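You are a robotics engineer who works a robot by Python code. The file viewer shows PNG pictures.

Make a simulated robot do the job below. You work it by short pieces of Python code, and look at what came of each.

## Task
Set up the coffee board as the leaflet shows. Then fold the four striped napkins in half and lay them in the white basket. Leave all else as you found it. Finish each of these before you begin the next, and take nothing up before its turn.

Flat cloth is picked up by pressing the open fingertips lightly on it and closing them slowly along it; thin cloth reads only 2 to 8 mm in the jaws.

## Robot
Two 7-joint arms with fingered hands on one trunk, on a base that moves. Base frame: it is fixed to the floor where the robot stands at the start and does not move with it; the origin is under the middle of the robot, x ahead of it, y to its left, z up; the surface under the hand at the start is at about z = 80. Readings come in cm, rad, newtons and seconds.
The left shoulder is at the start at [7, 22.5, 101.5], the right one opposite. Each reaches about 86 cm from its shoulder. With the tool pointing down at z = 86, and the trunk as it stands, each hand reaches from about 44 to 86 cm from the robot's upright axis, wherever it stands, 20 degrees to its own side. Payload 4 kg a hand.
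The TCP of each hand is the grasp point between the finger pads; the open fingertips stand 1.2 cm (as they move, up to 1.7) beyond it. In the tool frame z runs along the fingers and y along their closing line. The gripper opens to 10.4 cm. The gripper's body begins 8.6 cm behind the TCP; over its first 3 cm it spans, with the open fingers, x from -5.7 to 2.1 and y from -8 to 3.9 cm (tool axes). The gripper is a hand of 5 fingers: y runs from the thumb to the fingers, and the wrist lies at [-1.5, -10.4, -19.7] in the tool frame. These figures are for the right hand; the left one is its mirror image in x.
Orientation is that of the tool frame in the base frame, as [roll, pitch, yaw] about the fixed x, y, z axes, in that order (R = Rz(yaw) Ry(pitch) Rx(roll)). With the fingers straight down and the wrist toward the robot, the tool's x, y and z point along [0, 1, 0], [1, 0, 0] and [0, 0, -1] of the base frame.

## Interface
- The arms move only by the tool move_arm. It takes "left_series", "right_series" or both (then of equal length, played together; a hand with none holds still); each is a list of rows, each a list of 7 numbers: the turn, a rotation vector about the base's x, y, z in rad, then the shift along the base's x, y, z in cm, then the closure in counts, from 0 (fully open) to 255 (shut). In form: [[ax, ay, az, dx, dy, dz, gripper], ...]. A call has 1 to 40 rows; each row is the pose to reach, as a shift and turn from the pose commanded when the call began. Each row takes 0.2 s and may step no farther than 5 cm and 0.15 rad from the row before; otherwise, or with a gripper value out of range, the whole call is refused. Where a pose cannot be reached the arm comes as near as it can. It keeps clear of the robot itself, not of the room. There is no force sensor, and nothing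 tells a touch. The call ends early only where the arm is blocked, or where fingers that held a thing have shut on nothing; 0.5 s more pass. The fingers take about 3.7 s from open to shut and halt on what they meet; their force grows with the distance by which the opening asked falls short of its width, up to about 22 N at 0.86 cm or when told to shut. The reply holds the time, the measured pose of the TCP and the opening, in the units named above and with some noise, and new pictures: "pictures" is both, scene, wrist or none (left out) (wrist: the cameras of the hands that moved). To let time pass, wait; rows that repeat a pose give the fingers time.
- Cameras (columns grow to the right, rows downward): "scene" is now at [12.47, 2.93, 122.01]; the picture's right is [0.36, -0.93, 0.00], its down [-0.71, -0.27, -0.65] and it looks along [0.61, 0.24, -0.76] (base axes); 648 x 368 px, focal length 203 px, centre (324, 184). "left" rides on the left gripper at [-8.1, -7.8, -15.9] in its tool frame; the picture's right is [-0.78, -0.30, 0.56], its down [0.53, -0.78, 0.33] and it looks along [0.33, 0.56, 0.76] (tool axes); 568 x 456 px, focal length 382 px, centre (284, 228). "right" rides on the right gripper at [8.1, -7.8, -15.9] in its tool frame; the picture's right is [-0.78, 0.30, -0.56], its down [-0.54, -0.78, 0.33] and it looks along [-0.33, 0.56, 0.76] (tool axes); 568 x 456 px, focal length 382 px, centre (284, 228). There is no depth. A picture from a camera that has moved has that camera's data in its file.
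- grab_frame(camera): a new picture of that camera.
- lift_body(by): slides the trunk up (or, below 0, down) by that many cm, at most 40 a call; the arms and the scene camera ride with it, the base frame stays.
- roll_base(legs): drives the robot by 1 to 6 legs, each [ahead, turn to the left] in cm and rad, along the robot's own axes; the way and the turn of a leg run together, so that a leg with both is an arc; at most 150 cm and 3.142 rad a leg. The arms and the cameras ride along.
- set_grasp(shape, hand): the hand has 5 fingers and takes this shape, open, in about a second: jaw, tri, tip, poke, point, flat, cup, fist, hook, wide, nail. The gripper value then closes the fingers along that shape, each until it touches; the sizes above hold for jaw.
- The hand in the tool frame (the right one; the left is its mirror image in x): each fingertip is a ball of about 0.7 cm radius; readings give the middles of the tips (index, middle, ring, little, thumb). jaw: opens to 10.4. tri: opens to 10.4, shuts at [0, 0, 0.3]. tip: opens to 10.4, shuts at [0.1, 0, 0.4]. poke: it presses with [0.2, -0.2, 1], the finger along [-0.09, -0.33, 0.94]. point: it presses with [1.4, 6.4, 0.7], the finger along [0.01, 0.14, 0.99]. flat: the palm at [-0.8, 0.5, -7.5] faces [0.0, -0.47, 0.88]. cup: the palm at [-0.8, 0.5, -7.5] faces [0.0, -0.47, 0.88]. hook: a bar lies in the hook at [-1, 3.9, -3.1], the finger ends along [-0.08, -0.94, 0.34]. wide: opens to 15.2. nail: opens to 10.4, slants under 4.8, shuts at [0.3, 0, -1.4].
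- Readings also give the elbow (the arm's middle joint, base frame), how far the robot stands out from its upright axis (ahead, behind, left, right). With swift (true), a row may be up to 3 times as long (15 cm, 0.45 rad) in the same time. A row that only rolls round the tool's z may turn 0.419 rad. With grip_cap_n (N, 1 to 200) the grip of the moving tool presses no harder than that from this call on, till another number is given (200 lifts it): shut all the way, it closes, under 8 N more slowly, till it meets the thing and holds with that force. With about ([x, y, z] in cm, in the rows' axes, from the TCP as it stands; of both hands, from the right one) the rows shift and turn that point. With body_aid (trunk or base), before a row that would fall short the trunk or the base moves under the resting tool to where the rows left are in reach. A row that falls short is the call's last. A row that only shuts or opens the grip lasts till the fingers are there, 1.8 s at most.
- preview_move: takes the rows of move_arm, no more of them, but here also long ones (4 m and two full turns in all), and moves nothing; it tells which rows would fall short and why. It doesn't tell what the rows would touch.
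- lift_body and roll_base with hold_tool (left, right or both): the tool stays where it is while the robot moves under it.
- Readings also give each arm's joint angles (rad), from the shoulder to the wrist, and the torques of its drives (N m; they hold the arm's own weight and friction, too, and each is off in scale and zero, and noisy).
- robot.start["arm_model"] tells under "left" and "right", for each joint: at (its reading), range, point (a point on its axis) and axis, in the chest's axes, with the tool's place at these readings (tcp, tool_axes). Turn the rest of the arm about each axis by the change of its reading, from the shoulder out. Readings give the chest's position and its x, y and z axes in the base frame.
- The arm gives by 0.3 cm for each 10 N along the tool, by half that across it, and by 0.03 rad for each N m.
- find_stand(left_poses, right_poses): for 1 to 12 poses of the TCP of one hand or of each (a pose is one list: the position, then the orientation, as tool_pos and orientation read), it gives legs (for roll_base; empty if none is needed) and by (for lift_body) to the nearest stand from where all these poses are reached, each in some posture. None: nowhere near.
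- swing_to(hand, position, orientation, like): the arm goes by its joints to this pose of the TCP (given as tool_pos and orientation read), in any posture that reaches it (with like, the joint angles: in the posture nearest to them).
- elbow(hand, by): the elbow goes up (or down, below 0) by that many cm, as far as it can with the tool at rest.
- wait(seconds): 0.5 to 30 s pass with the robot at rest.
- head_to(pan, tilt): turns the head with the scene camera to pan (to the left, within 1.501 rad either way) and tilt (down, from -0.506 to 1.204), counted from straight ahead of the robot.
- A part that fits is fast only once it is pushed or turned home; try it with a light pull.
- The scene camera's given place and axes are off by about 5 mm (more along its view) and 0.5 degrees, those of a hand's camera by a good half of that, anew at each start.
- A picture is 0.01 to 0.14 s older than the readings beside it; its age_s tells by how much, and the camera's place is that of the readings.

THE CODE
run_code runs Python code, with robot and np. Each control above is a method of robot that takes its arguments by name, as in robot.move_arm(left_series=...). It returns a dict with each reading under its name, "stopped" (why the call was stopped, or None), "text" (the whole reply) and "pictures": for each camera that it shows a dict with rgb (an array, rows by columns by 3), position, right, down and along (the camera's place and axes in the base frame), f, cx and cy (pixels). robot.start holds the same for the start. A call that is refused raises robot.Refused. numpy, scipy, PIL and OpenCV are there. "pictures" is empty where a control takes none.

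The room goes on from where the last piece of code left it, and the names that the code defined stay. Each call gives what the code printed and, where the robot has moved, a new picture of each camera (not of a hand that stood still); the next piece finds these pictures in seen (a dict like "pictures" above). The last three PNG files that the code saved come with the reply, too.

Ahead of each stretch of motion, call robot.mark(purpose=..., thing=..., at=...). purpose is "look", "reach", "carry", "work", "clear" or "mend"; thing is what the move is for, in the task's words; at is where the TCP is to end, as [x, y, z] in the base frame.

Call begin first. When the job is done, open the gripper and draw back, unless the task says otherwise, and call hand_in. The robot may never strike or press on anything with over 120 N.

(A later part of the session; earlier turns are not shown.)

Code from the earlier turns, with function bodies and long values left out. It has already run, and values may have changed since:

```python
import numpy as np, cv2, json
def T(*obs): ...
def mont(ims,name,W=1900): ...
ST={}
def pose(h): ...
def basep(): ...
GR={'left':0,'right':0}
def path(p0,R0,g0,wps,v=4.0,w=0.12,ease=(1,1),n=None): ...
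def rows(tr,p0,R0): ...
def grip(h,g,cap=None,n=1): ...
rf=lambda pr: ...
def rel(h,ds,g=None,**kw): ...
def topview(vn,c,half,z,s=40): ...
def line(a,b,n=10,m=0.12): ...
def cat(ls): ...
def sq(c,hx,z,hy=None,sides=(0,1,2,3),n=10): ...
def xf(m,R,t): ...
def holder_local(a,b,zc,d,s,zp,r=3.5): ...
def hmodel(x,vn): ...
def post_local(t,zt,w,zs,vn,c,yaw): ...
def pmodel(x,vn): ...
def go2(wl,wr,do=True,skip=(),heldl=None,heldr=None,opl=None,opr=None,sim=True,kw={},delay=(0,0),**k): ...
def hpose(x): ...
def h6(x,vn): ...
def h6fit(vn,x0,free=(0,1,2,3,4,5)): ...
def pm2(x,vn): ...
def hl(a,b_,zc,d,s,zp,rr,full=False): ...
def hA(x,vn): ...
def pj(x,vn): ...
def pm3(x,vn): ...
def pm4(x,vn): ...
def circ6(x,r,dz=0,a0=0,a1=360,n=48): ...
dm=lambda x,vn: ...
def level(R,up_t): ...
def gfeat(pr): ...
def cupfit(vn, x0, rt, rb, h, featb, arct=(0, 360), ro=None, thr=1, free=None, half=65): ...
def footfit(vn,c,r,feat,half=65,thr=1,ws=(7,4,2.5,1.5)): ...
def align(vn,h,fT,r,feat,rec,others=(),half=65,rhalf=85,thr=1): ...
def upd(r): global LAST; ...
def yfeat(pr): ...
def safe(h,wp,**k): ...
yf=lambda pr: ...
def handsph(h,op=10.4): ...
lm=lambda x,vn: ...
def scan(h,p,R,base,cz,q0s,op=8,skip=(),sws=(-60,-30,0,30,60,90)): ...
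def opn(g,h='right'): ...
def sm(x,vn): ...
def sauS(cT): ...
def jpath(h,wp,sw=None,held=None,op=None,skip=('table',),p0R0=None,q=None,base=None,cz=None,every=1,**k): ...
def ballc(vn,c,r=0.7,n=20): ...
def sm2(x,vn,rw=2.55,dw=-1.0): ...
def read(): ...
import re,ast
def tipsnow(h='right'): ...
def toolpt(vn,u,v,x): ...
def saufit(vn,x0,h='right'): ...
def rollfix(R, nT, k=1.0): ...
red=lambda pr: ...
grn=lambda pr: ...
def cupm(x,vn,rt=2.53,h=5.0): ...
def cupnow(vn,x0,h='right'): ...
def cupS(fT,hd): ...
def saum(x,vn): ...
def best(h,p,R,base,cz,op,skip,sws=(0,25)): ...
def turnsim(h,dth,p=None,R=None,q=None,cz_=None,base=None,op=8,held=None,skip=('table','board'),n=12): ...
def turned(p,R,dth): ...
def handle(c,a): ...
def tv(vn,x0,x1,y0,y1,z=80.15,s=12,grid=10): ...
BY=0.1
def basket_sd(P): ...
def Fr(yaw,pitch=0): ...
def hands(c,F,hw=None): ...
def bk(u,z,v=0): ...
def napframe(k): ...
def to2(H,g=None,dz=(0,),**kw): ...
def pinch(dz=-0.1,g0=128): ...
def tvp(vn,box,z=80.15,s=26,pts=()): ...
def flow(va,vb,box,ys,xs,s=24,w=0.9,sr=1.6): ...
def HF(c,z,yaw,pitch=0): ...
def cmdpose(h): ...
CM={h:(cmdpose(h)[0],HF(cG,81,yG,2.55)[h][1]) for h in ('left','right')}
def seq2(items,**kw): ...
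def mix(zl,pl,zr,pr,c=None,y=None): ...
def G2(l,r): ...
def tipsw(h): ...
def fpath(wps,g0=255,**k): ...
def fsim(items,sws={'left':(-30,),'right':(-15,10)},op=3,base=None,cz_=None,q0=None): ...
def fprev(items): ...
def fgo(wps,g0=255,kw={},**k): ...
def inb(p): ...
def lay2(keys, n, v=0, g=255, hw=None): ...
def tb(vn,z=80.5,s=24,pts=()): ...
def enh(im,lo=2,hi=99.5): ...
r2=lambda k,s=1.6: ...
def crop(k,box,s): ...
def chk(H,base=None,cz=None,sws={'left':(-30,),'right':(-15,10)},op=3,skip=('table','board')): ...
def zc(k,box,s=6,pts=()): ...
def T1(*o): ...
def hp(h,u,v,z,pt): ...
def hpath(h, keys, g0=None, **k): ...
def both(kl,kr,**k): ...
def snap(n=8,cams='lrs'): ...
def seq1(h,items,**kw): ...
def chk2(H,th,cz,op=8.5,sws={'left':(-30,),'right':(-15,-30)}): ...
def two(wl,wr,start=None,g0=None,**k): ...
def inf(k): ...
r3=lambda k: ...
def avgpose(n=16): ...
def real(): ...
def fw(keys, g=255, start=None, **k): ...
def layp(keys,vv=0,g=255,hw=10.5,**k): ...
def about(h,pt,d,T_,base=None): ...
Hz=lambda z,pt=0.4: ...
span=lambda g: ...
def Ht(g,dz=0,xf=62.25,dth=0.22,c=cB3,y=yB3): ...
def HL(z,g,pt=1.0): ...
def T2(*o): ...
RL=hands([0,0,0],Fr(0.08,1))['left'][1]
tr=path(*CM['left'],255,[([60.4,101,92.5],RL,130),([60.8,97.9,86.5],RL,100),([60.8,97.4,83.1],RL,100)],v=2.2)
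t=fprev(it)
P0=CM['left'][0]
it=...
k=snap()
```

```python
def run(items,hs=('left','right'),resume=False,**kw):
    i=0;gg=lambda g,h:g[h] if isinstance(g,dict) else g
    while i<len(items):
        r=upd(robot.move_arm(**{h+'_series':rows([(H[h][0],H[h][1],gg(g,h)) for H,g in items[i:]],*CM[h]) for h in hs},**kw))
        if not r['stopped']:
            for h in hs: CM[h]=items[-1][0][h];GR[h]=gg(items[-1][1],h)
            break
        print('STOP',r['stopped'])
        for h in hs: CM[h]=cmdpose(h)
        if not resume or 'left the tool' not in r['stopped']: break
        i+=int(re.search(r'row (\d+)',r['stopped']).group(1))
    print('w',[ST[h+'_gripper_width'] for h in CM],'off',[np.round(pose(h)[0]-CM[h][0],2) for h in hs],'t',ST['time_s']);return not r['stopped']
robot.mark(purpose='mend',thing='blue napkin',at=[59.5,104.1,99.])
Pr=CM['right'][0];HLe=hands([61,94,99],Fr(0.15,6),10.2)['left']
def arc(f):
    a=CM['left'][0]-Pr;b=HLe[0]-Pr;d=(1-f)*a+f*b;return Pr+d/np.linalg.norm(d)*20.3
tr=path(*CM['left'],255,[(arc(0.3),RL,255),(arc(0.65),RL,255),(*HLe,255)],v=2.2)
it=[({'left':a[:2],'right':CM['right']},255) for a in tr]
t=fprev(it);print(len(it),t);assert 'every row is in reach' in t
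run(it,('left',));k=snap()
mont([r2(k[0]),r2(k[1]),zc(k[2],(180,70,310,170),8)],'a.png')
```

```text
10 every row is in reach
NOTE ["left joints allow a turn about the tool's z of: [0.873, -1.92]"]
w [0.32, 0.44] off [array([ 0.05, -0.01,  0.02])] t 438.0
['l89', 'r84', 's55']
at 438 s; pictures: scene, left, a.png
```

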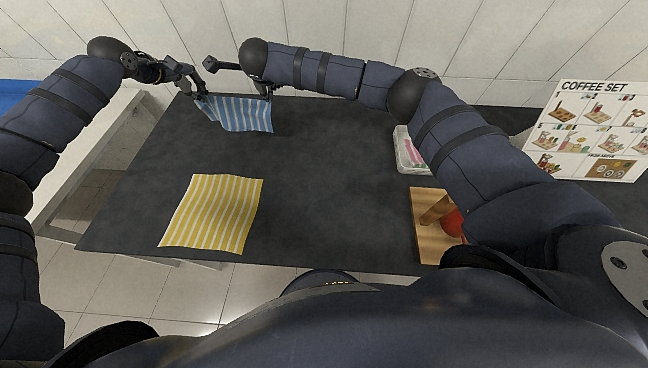

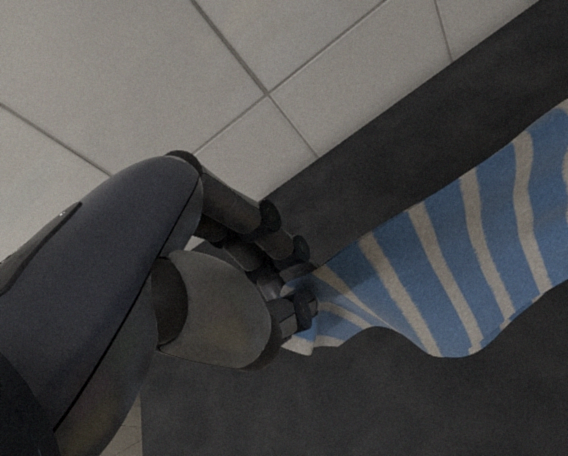

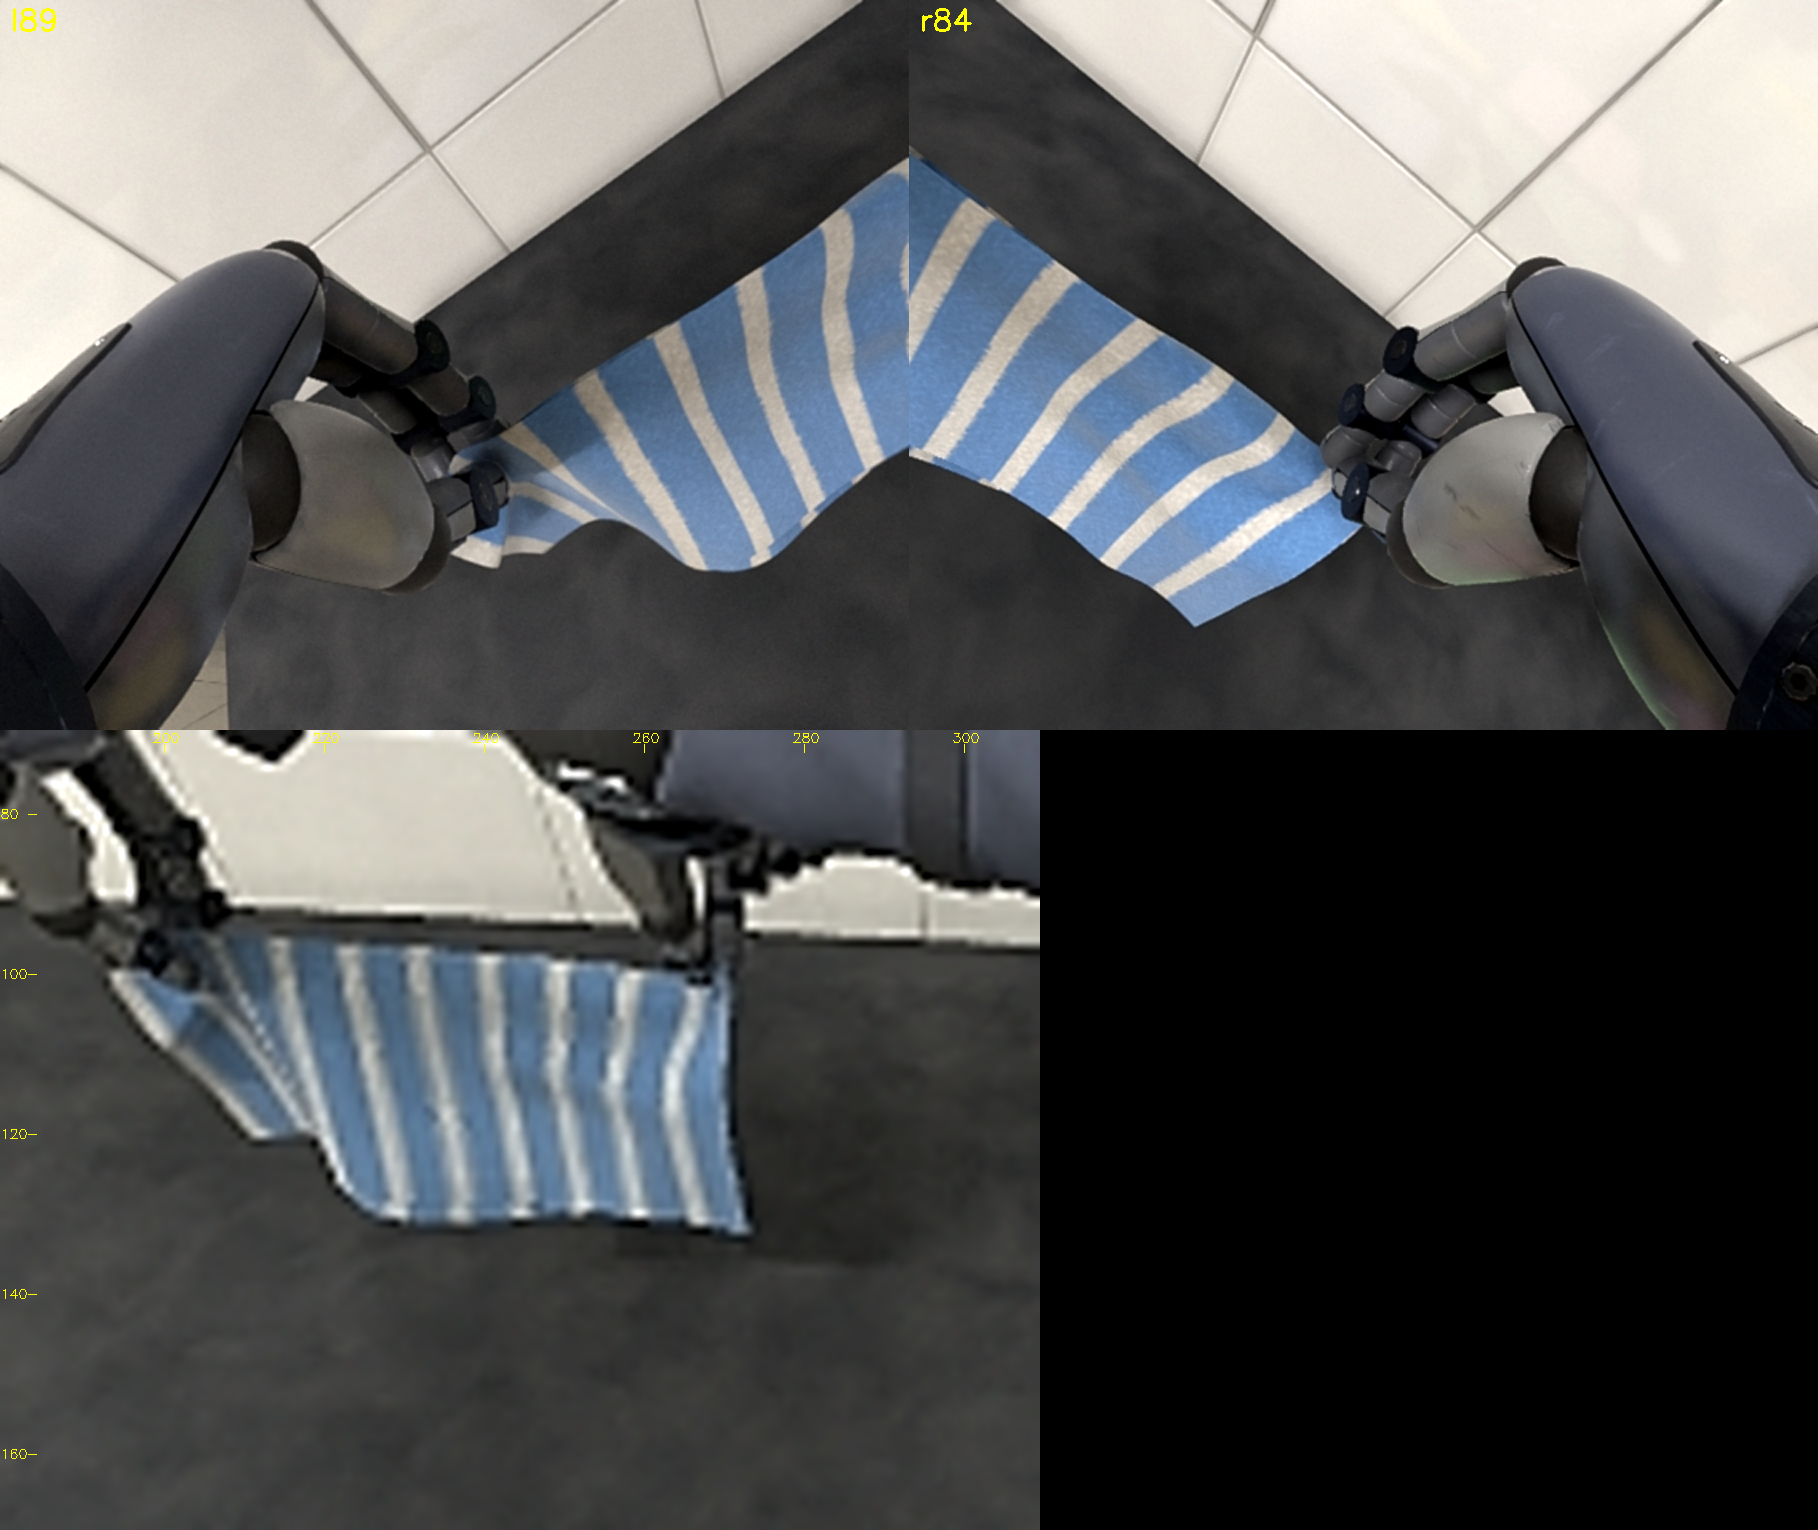

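```python
robot.mark(purpose='carry',thing='blue napkin',at=[float(x) for x in bk(11.6,96)])
dth=-0.155-basep()[0][2]
for h in CM: turnsim(h,dth,op=3)
r=upd(robot.roll_base(legs=[[0,float(dth)]]));print(r['stopped'],basep(),[ST[h+'_gripper_width'] for h in CM])
for h in CM: CM[h]=cmdpose(h);print(h,CM[h][0])
k=snap()
mont([r2(k[0]),r2(k[1]),zc(k[2],(180,70,310,170),8)],'a.png')
it=fw([([74.5,41,99.6],-0.1,16,10.2),(bk(11.6,99.6),BY,27,10.2)],v=3.2,w=0.08)
print(len(it),fprev(it));fsim(it,sws={'left':(-15,),'right':(-15,-30)})
```

```text
turn left [(10.4, 'wall', 18, np.float64(-0.53)), (28.9, 'basket', 5, np.float64(-0.53)), (40.0, 'holder', 47, np.float64(-0.53)), (53.1, 'post', 68, np.float64(-0.14))]
turn right [(8.9, 'post', 61, np.float64(-0.39)), (9.0, 'holder', 61, np.float64(-0.48)), (10.4, 'dripB', 61, np.float64(-0.53))]
None ((1.27, 55.08, -0.15512024254853501), 121.0) [0.32, 0.44]
left [76.37 67.65 98.98]
right [68.7  48.93 98.99]
['l90', 'r85', 's56']
13 every row is in reach
left -15 n 13 err 0.0 q4 0.7 1.34 [(10.8, 'wall', 18, 0), (13.7, 'basket', 30, 10), (17.0, 'holder', 53, 12)]
right -15 n 13 err 0.0 q4 0.63 1.33 [(5.1, 'leaflet', 41, 12), (8.1, 'holder', 61, 0), (8.6, 'dripB', 61, 2), (8.8, 'post', 58, 0)]
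right -30 n 13 err 0.0 q4 0.63 1.33 [(3.7, 'holder', 61, 0), (4.2, 'dripB', 61, 2), (4.6, 'post', 61, 0), (5.1, 'leaflet', 41, 12)]
at 442 s; pictures: scene, right, left, a.png
```

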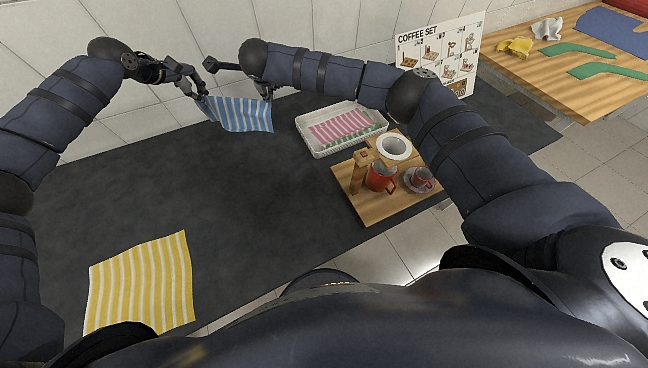

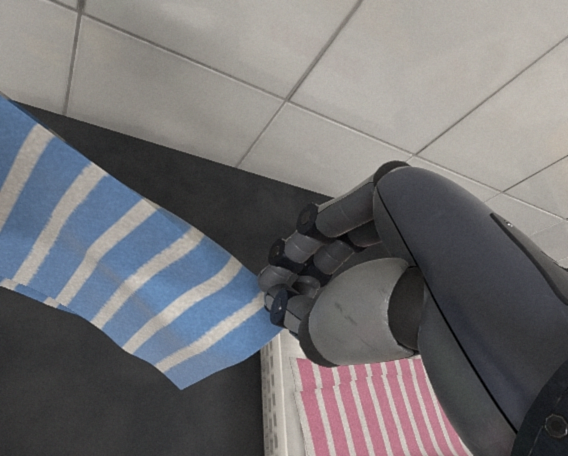

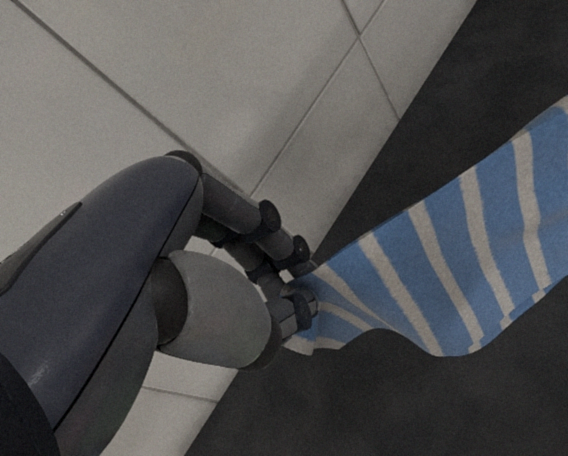

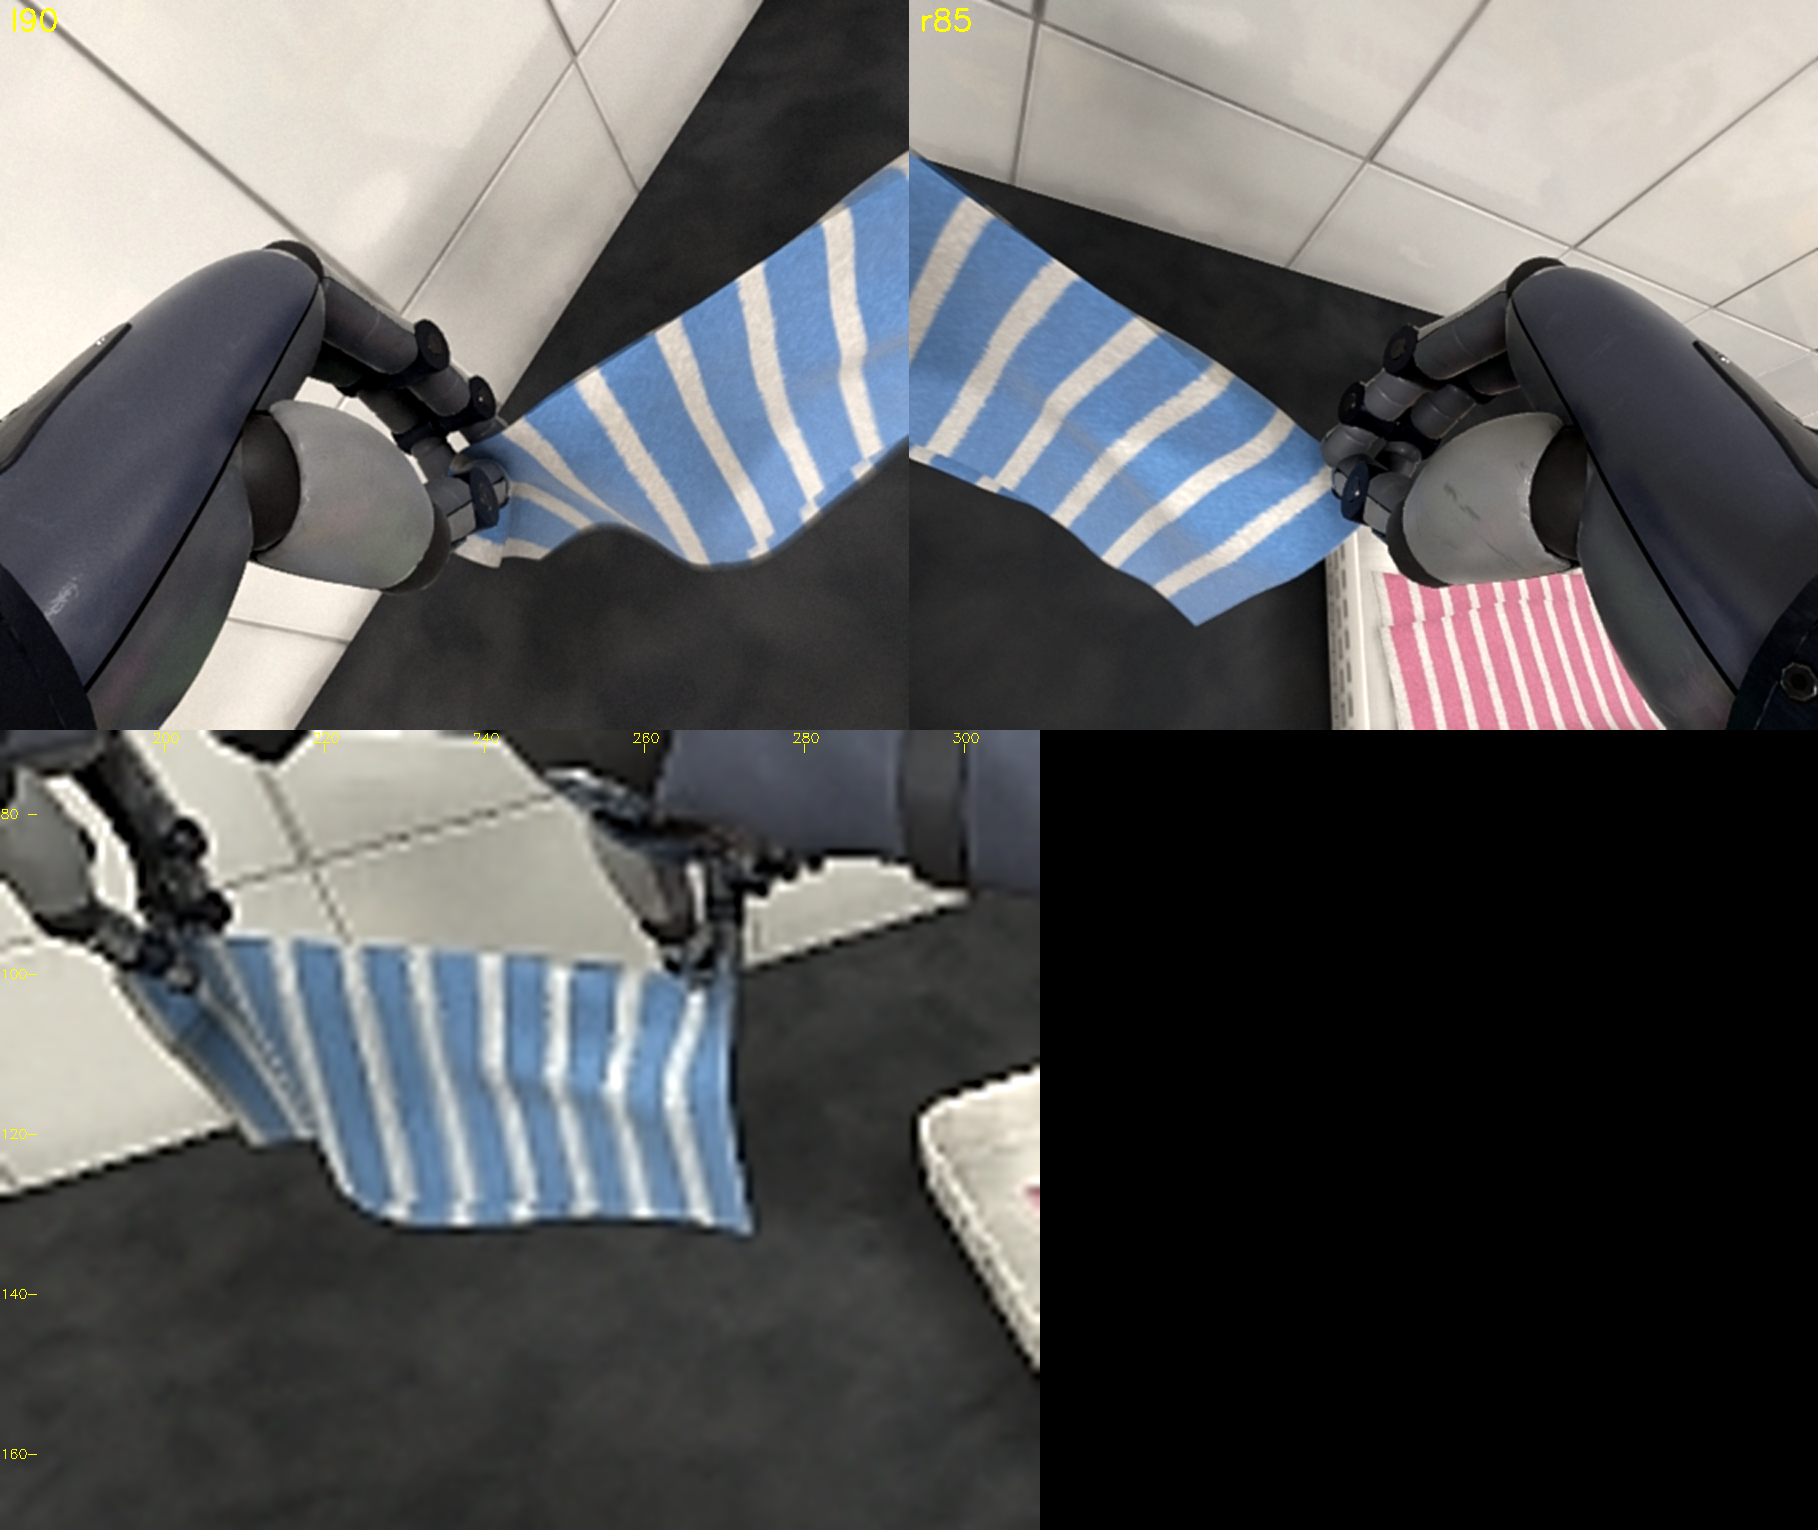

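```python
it=fw([([74.8,42,100.3],-0.1,16,10.2),(bk(11.6,98.5),BY,27,10.2)],v=3.2,w=0.08)
t=fprev(it);assert 'every row is in reach' in t,t
run(it);real();k=snap(12)
mont([r2(k[0]),r2(k[1]),zc(k[2],(280,50,400,150),9)],'a.png')
```

```text
NOTE ["left joints allow a turn about the tool's z of: [0.873, -0.175]", "right joints allow a turn about the tool's z of: [0.0, 0.0]"]
w [0.28, 0.44] off [array([-0.06, -0.08, -0.03]), array([ 0.03,  0.07, -0.1 ])] t 444.8
left sw -11 [ 1.36 -0.19 -1.49  0.69  0.26 -1.01  1.41] [(12.6, 'basket', 30), (15.3, 'wall', 8), (16.5, 'holder', 53)]
right sw -23 [ 1.27  0.48 -1.08  0.6   1.78 -0.55 -0.69] [(5.1, 'leaflet', 41), (8.4, 'holder', 61), (8.9, 'dripB', 58)]
['l91', 'r86', 's57']
at 445 s; pictures: scene, right, left, a.png
```

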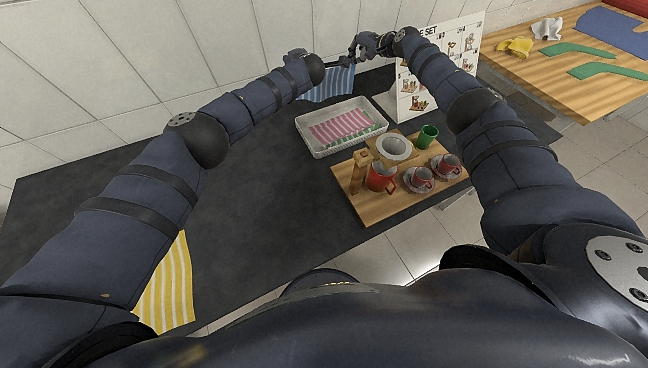

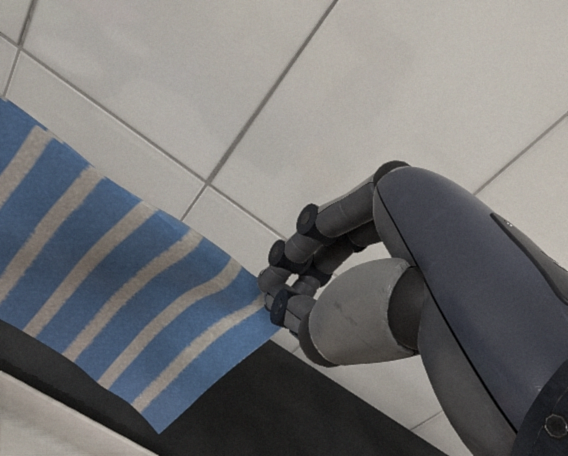

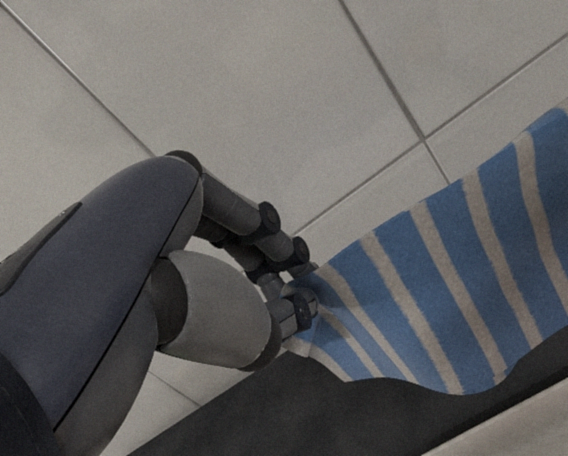

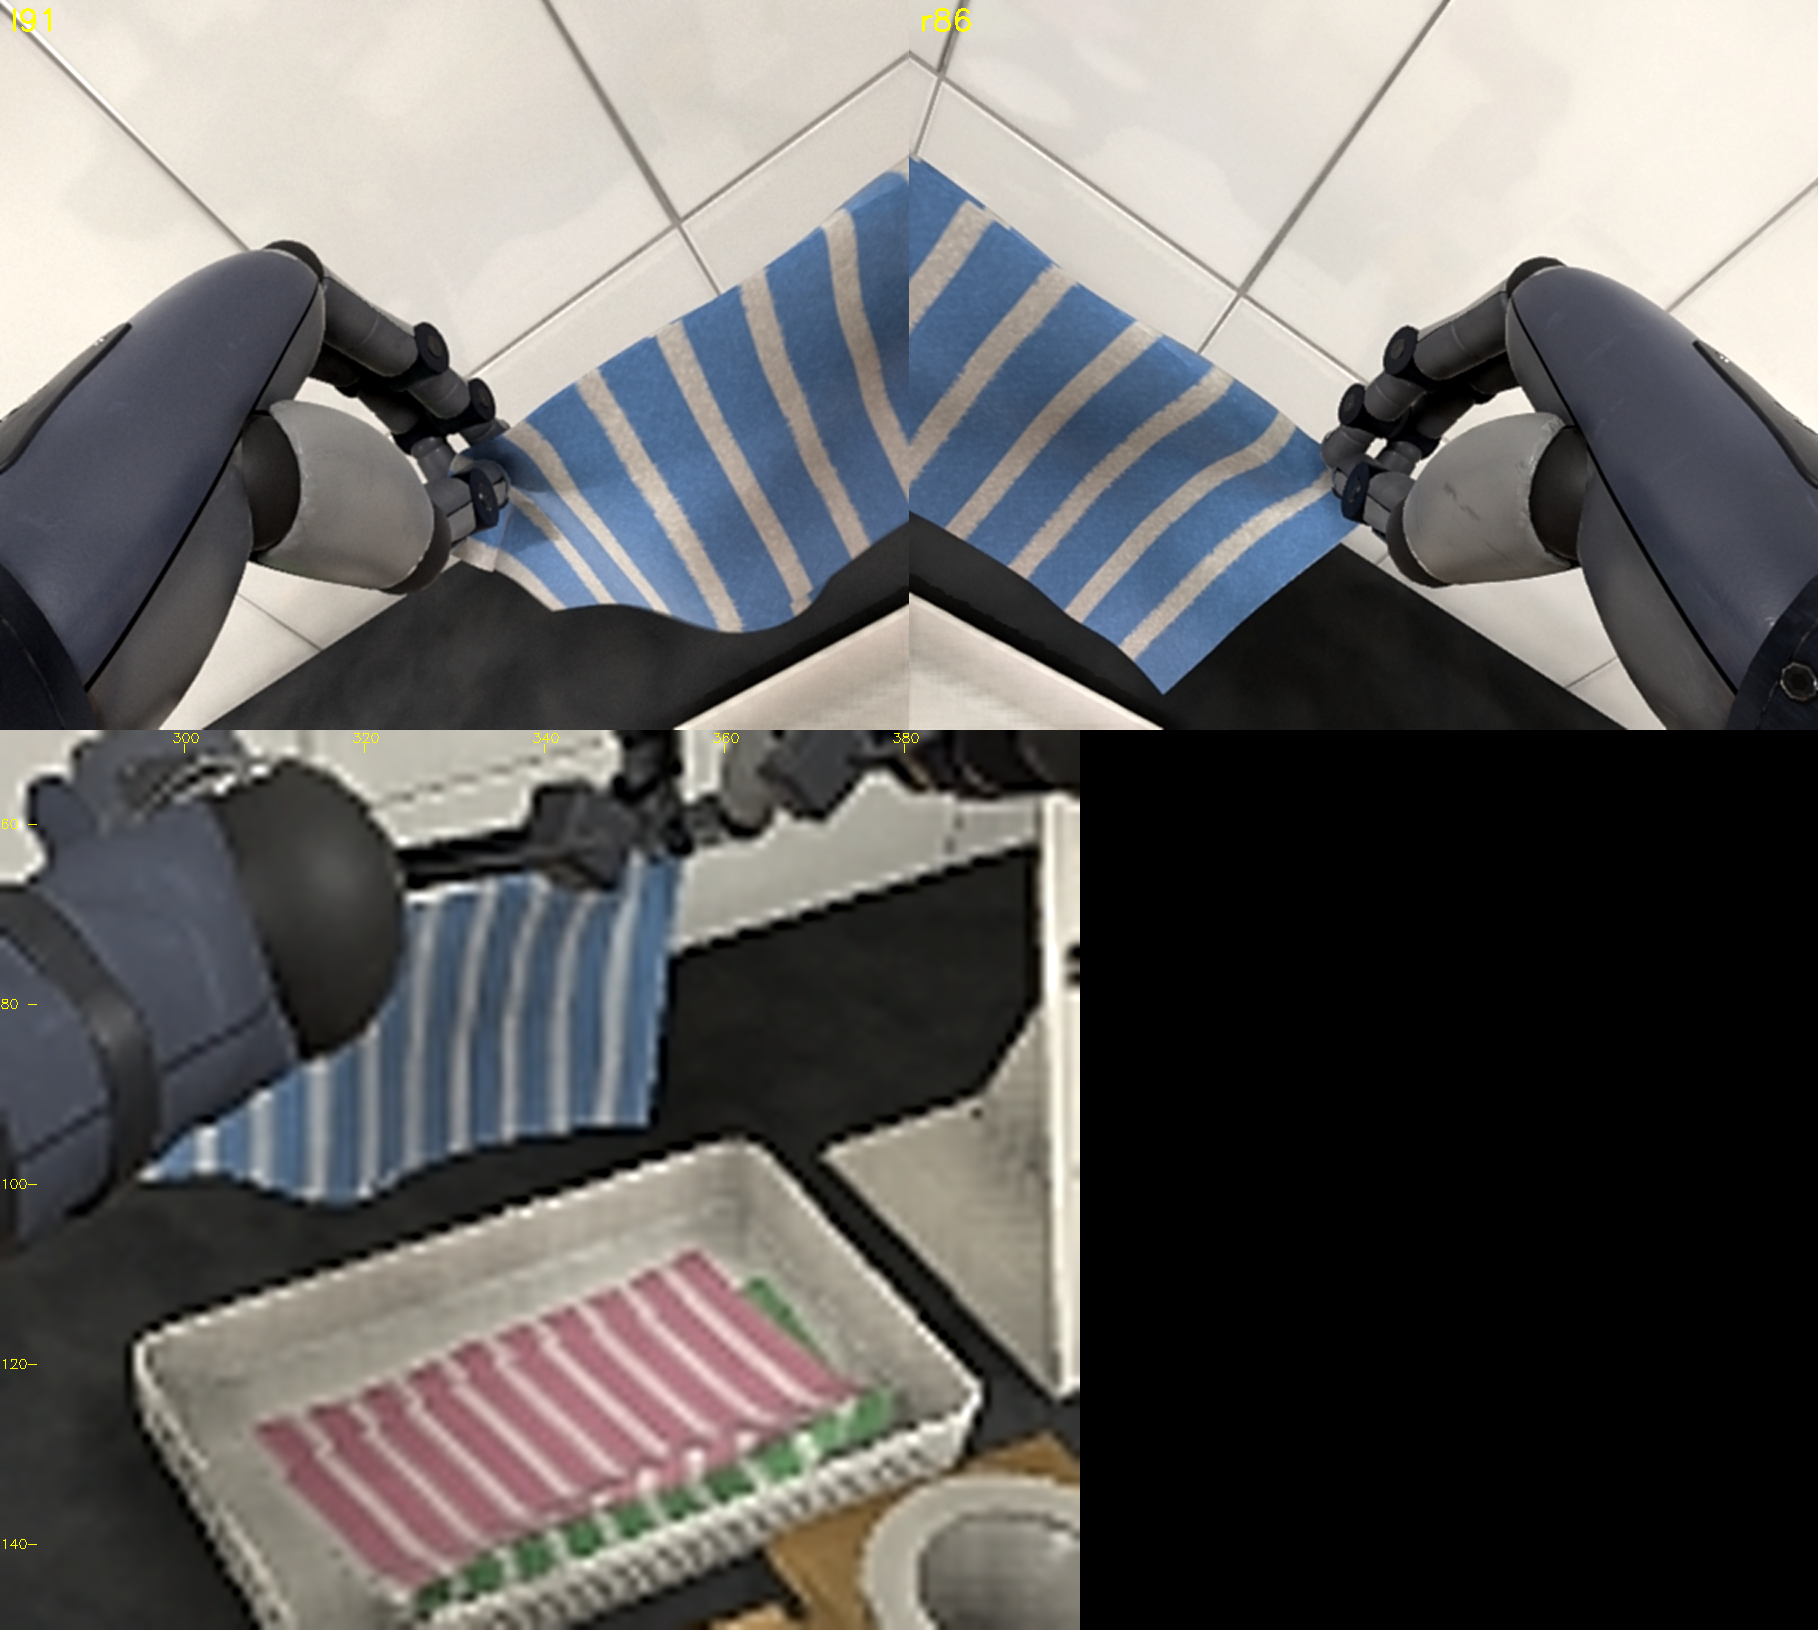

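```python
print('L near',T1(('l91',346,381),('s57',295,99.5)))
print('L s2',T1(('l91',378,377),('s57',302.3,98.6)))
print('L s4',T1(('l91',458,395),('s57',315,102)))
print('R near',T1(('r86',160,433),('s57',351.5,93.5)))
print([inb(CM[h][0]) for h in CM])
mont([zc('l91',(260,240,420,410),6),zc('s57',(285,85,330,110),18)],'a.png')
```

```text
L near (array([14.22, 13.05, 88.34]), np.float64(1.3))
L s2 (array([12.61, 10.61, 89.04]), np.float64(1.4))
L s4 (array([ 9.28,  6.89, 88.65]), np.float64(0.1))
R near (array([ 9.83, -9.85, 86.5 ]), np.float64(1.1))
[array([11.6, 10.2, 98.5]), array([ 11.6, -10.2,  98.5])]
at 445 s; pictures: a.png
```

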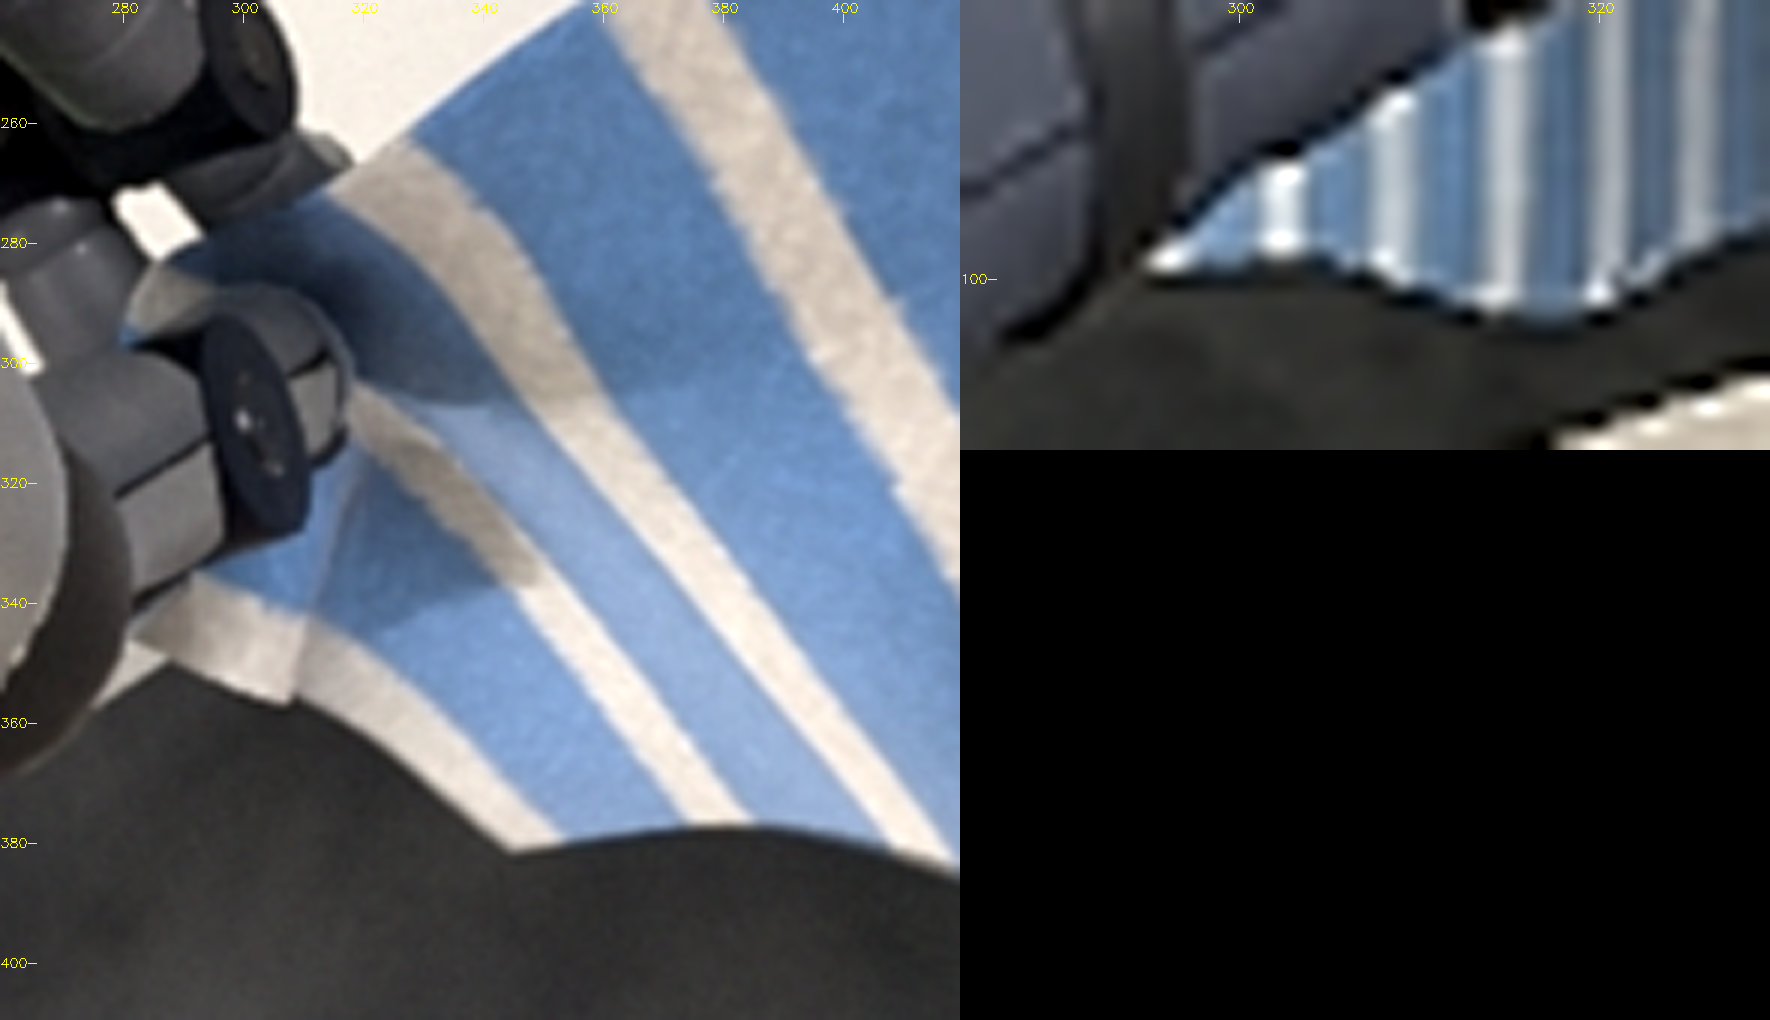

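```python
def LR(keys,vv=-0.7,hw=10.1,g=255,**k):
    return two([(*hp('left',a[0],vv+hw,a[1],a[4]),g) for a in keys],[(*hp('right',a[2],vv-hw,a[3],a[4]),g) for a in keys],**k)
keys=[(13.3,94.8,12.9,96.5,31),(12.4,92.4,11.9,94.5,30),(9.3,91.2,8.3,93,25),(5.5,89.4,4,90.7,21),(2.3,87.5,0.4,88.4,16)]
it=LR(keys,v=1.7,w=0.06);t=fprev(it);print(len(it),t);fsim(it,sws={'left':(-15,),'right':(-15,-30)})
assert 'every row is in reach' in t
robot.mark(purpose='carry',thing='blue napkin',at=[float(x) for x in bk(-3,85.3,-0.7)])
run(it);real();k=snap()
mont([r2(k[0]),r2(k[1]),zc(k[2],(280,70,400,170),8)],'a.png')
```

```text
13 every row is in reach
left -15 n 13 err 0.0 q4 0.34 0.88 [(5.2, 'basket', 11, 10), (8.3, 'holder', 46, 12), (9.5, 'dripB', 47, 12), (11.8, 'post', 52, 8)]
right -15 n 13 err 0.0 q4 0.41 1.08 [(4.2, 'leaflet', 42, 2), (5.0, 'basket', 30, 12), (7.1, 'holder', 58, 4), (7.2, 'dripB', 57, 4)]
right -30 n 13 err 0.0 q4 0.41 1.08 [(4.2, 'leaflet', 42, 2), (5.0, 'basket', 30, 12), (5.4, 'holder', 59, 4), (5.8, 'dripB', 58, 4)]
NOTE ["left joints allow a turn about the tool's z of: [1.047, -0.349]", "right joints allow a turn about the tool's z of: [0.0, 0.0]"]
w [0.25, 0.44] off [array([ 0.04,  0.06, -0.08]), array([ 0.09,  0.02, -0.03])] t 448.4
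left sw -17 [ 1.17 -0.16 -1.5   0.88  0.25 -1.14  1.5 ] [(5.5, 'basket', 11), (8.2, 'holder', 46), (9.4, 'dripB', 47)]
right sw -6 [ 1.12  0.8  -1.29  1.07  1.6  -0.48 -0.28] [(4.8, 'leaflet', 39), (5.0, 'basket', 30), (7.7, 'holder', 47)]
['l92', 'r87', 's58']
at 448 s; pictures: scene, right, left, a.png
```

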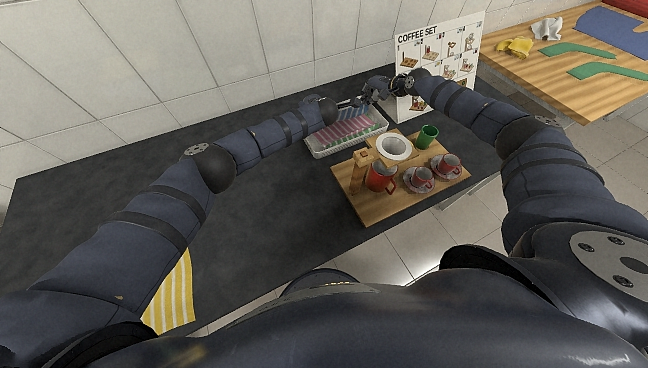

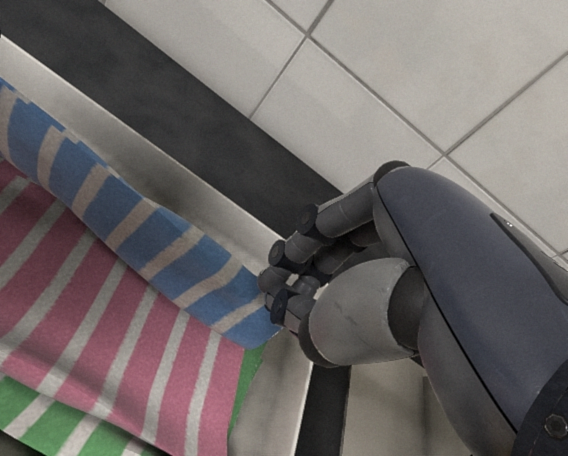

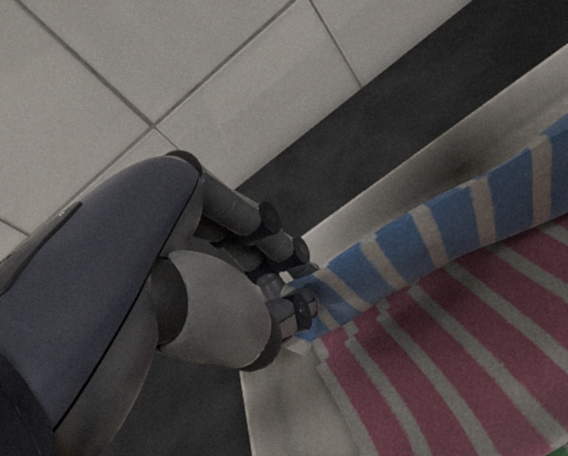

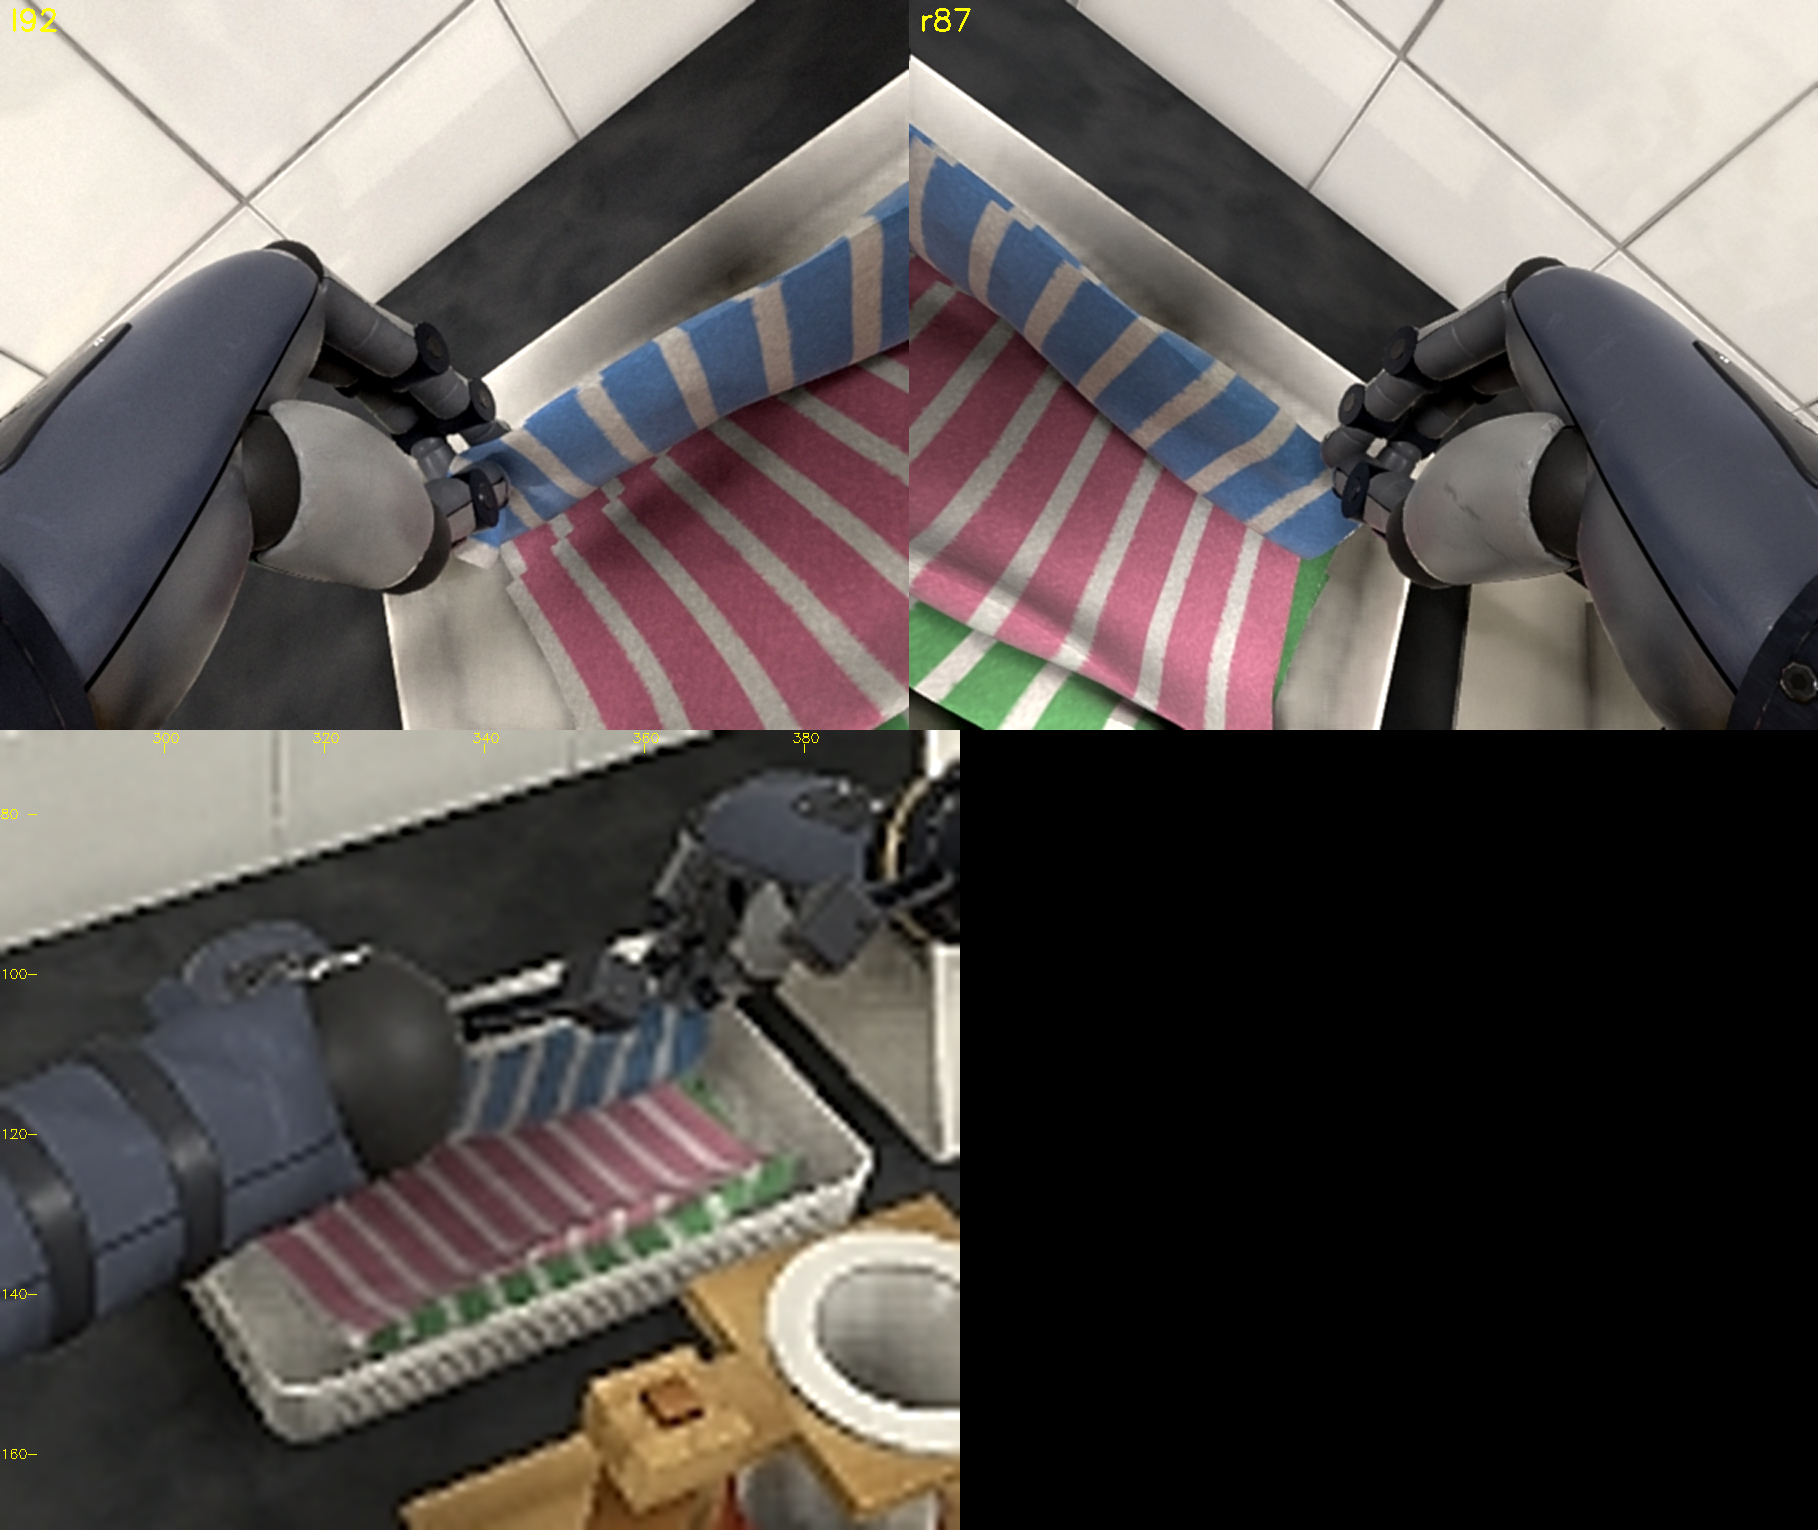

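```python
it=LR([(-2.4,84.7,-4.2,85.1,9)],v=1.5,w=0.06);t=fprev(it);assert 'every row is in reach' in t,t
run(it);real();k=snap()
mont([r2(k[0]),r2(k[1]),tb(k[0],z=81.6),tb(k[1],z=81.6)],'a.png')
```

```text
NOTE ["left joints allow a turn about the tool's z of: [1.047, -0.349]", "right joints allow a turn about the tool's z of: [0.0, 0.0]"]
w [0.25, 0.44] off [array([-0.02,  0.04, -0.07]), array([ 0.06, -0.01, -0.08])] t 449.9
left sw -19 [ 1.13 -0.14 -1.5   0.98  0.33 -1.22  1.51] [(3.4, 'basket', 28), (5.9, 'holder', 46), (6.4, 'dripB', 47)]
right sw -3 [ 1.09  0.87 -1.34  1.18  1.54 -0.53 -0.17] [(2.2, 'basket', 29), (4.6, 'holder', 47), (4.8, 'leaflet', 18)]
['l93', 'r88', 's59']
at 450 s; pictures: scene, right, left, a.png
```

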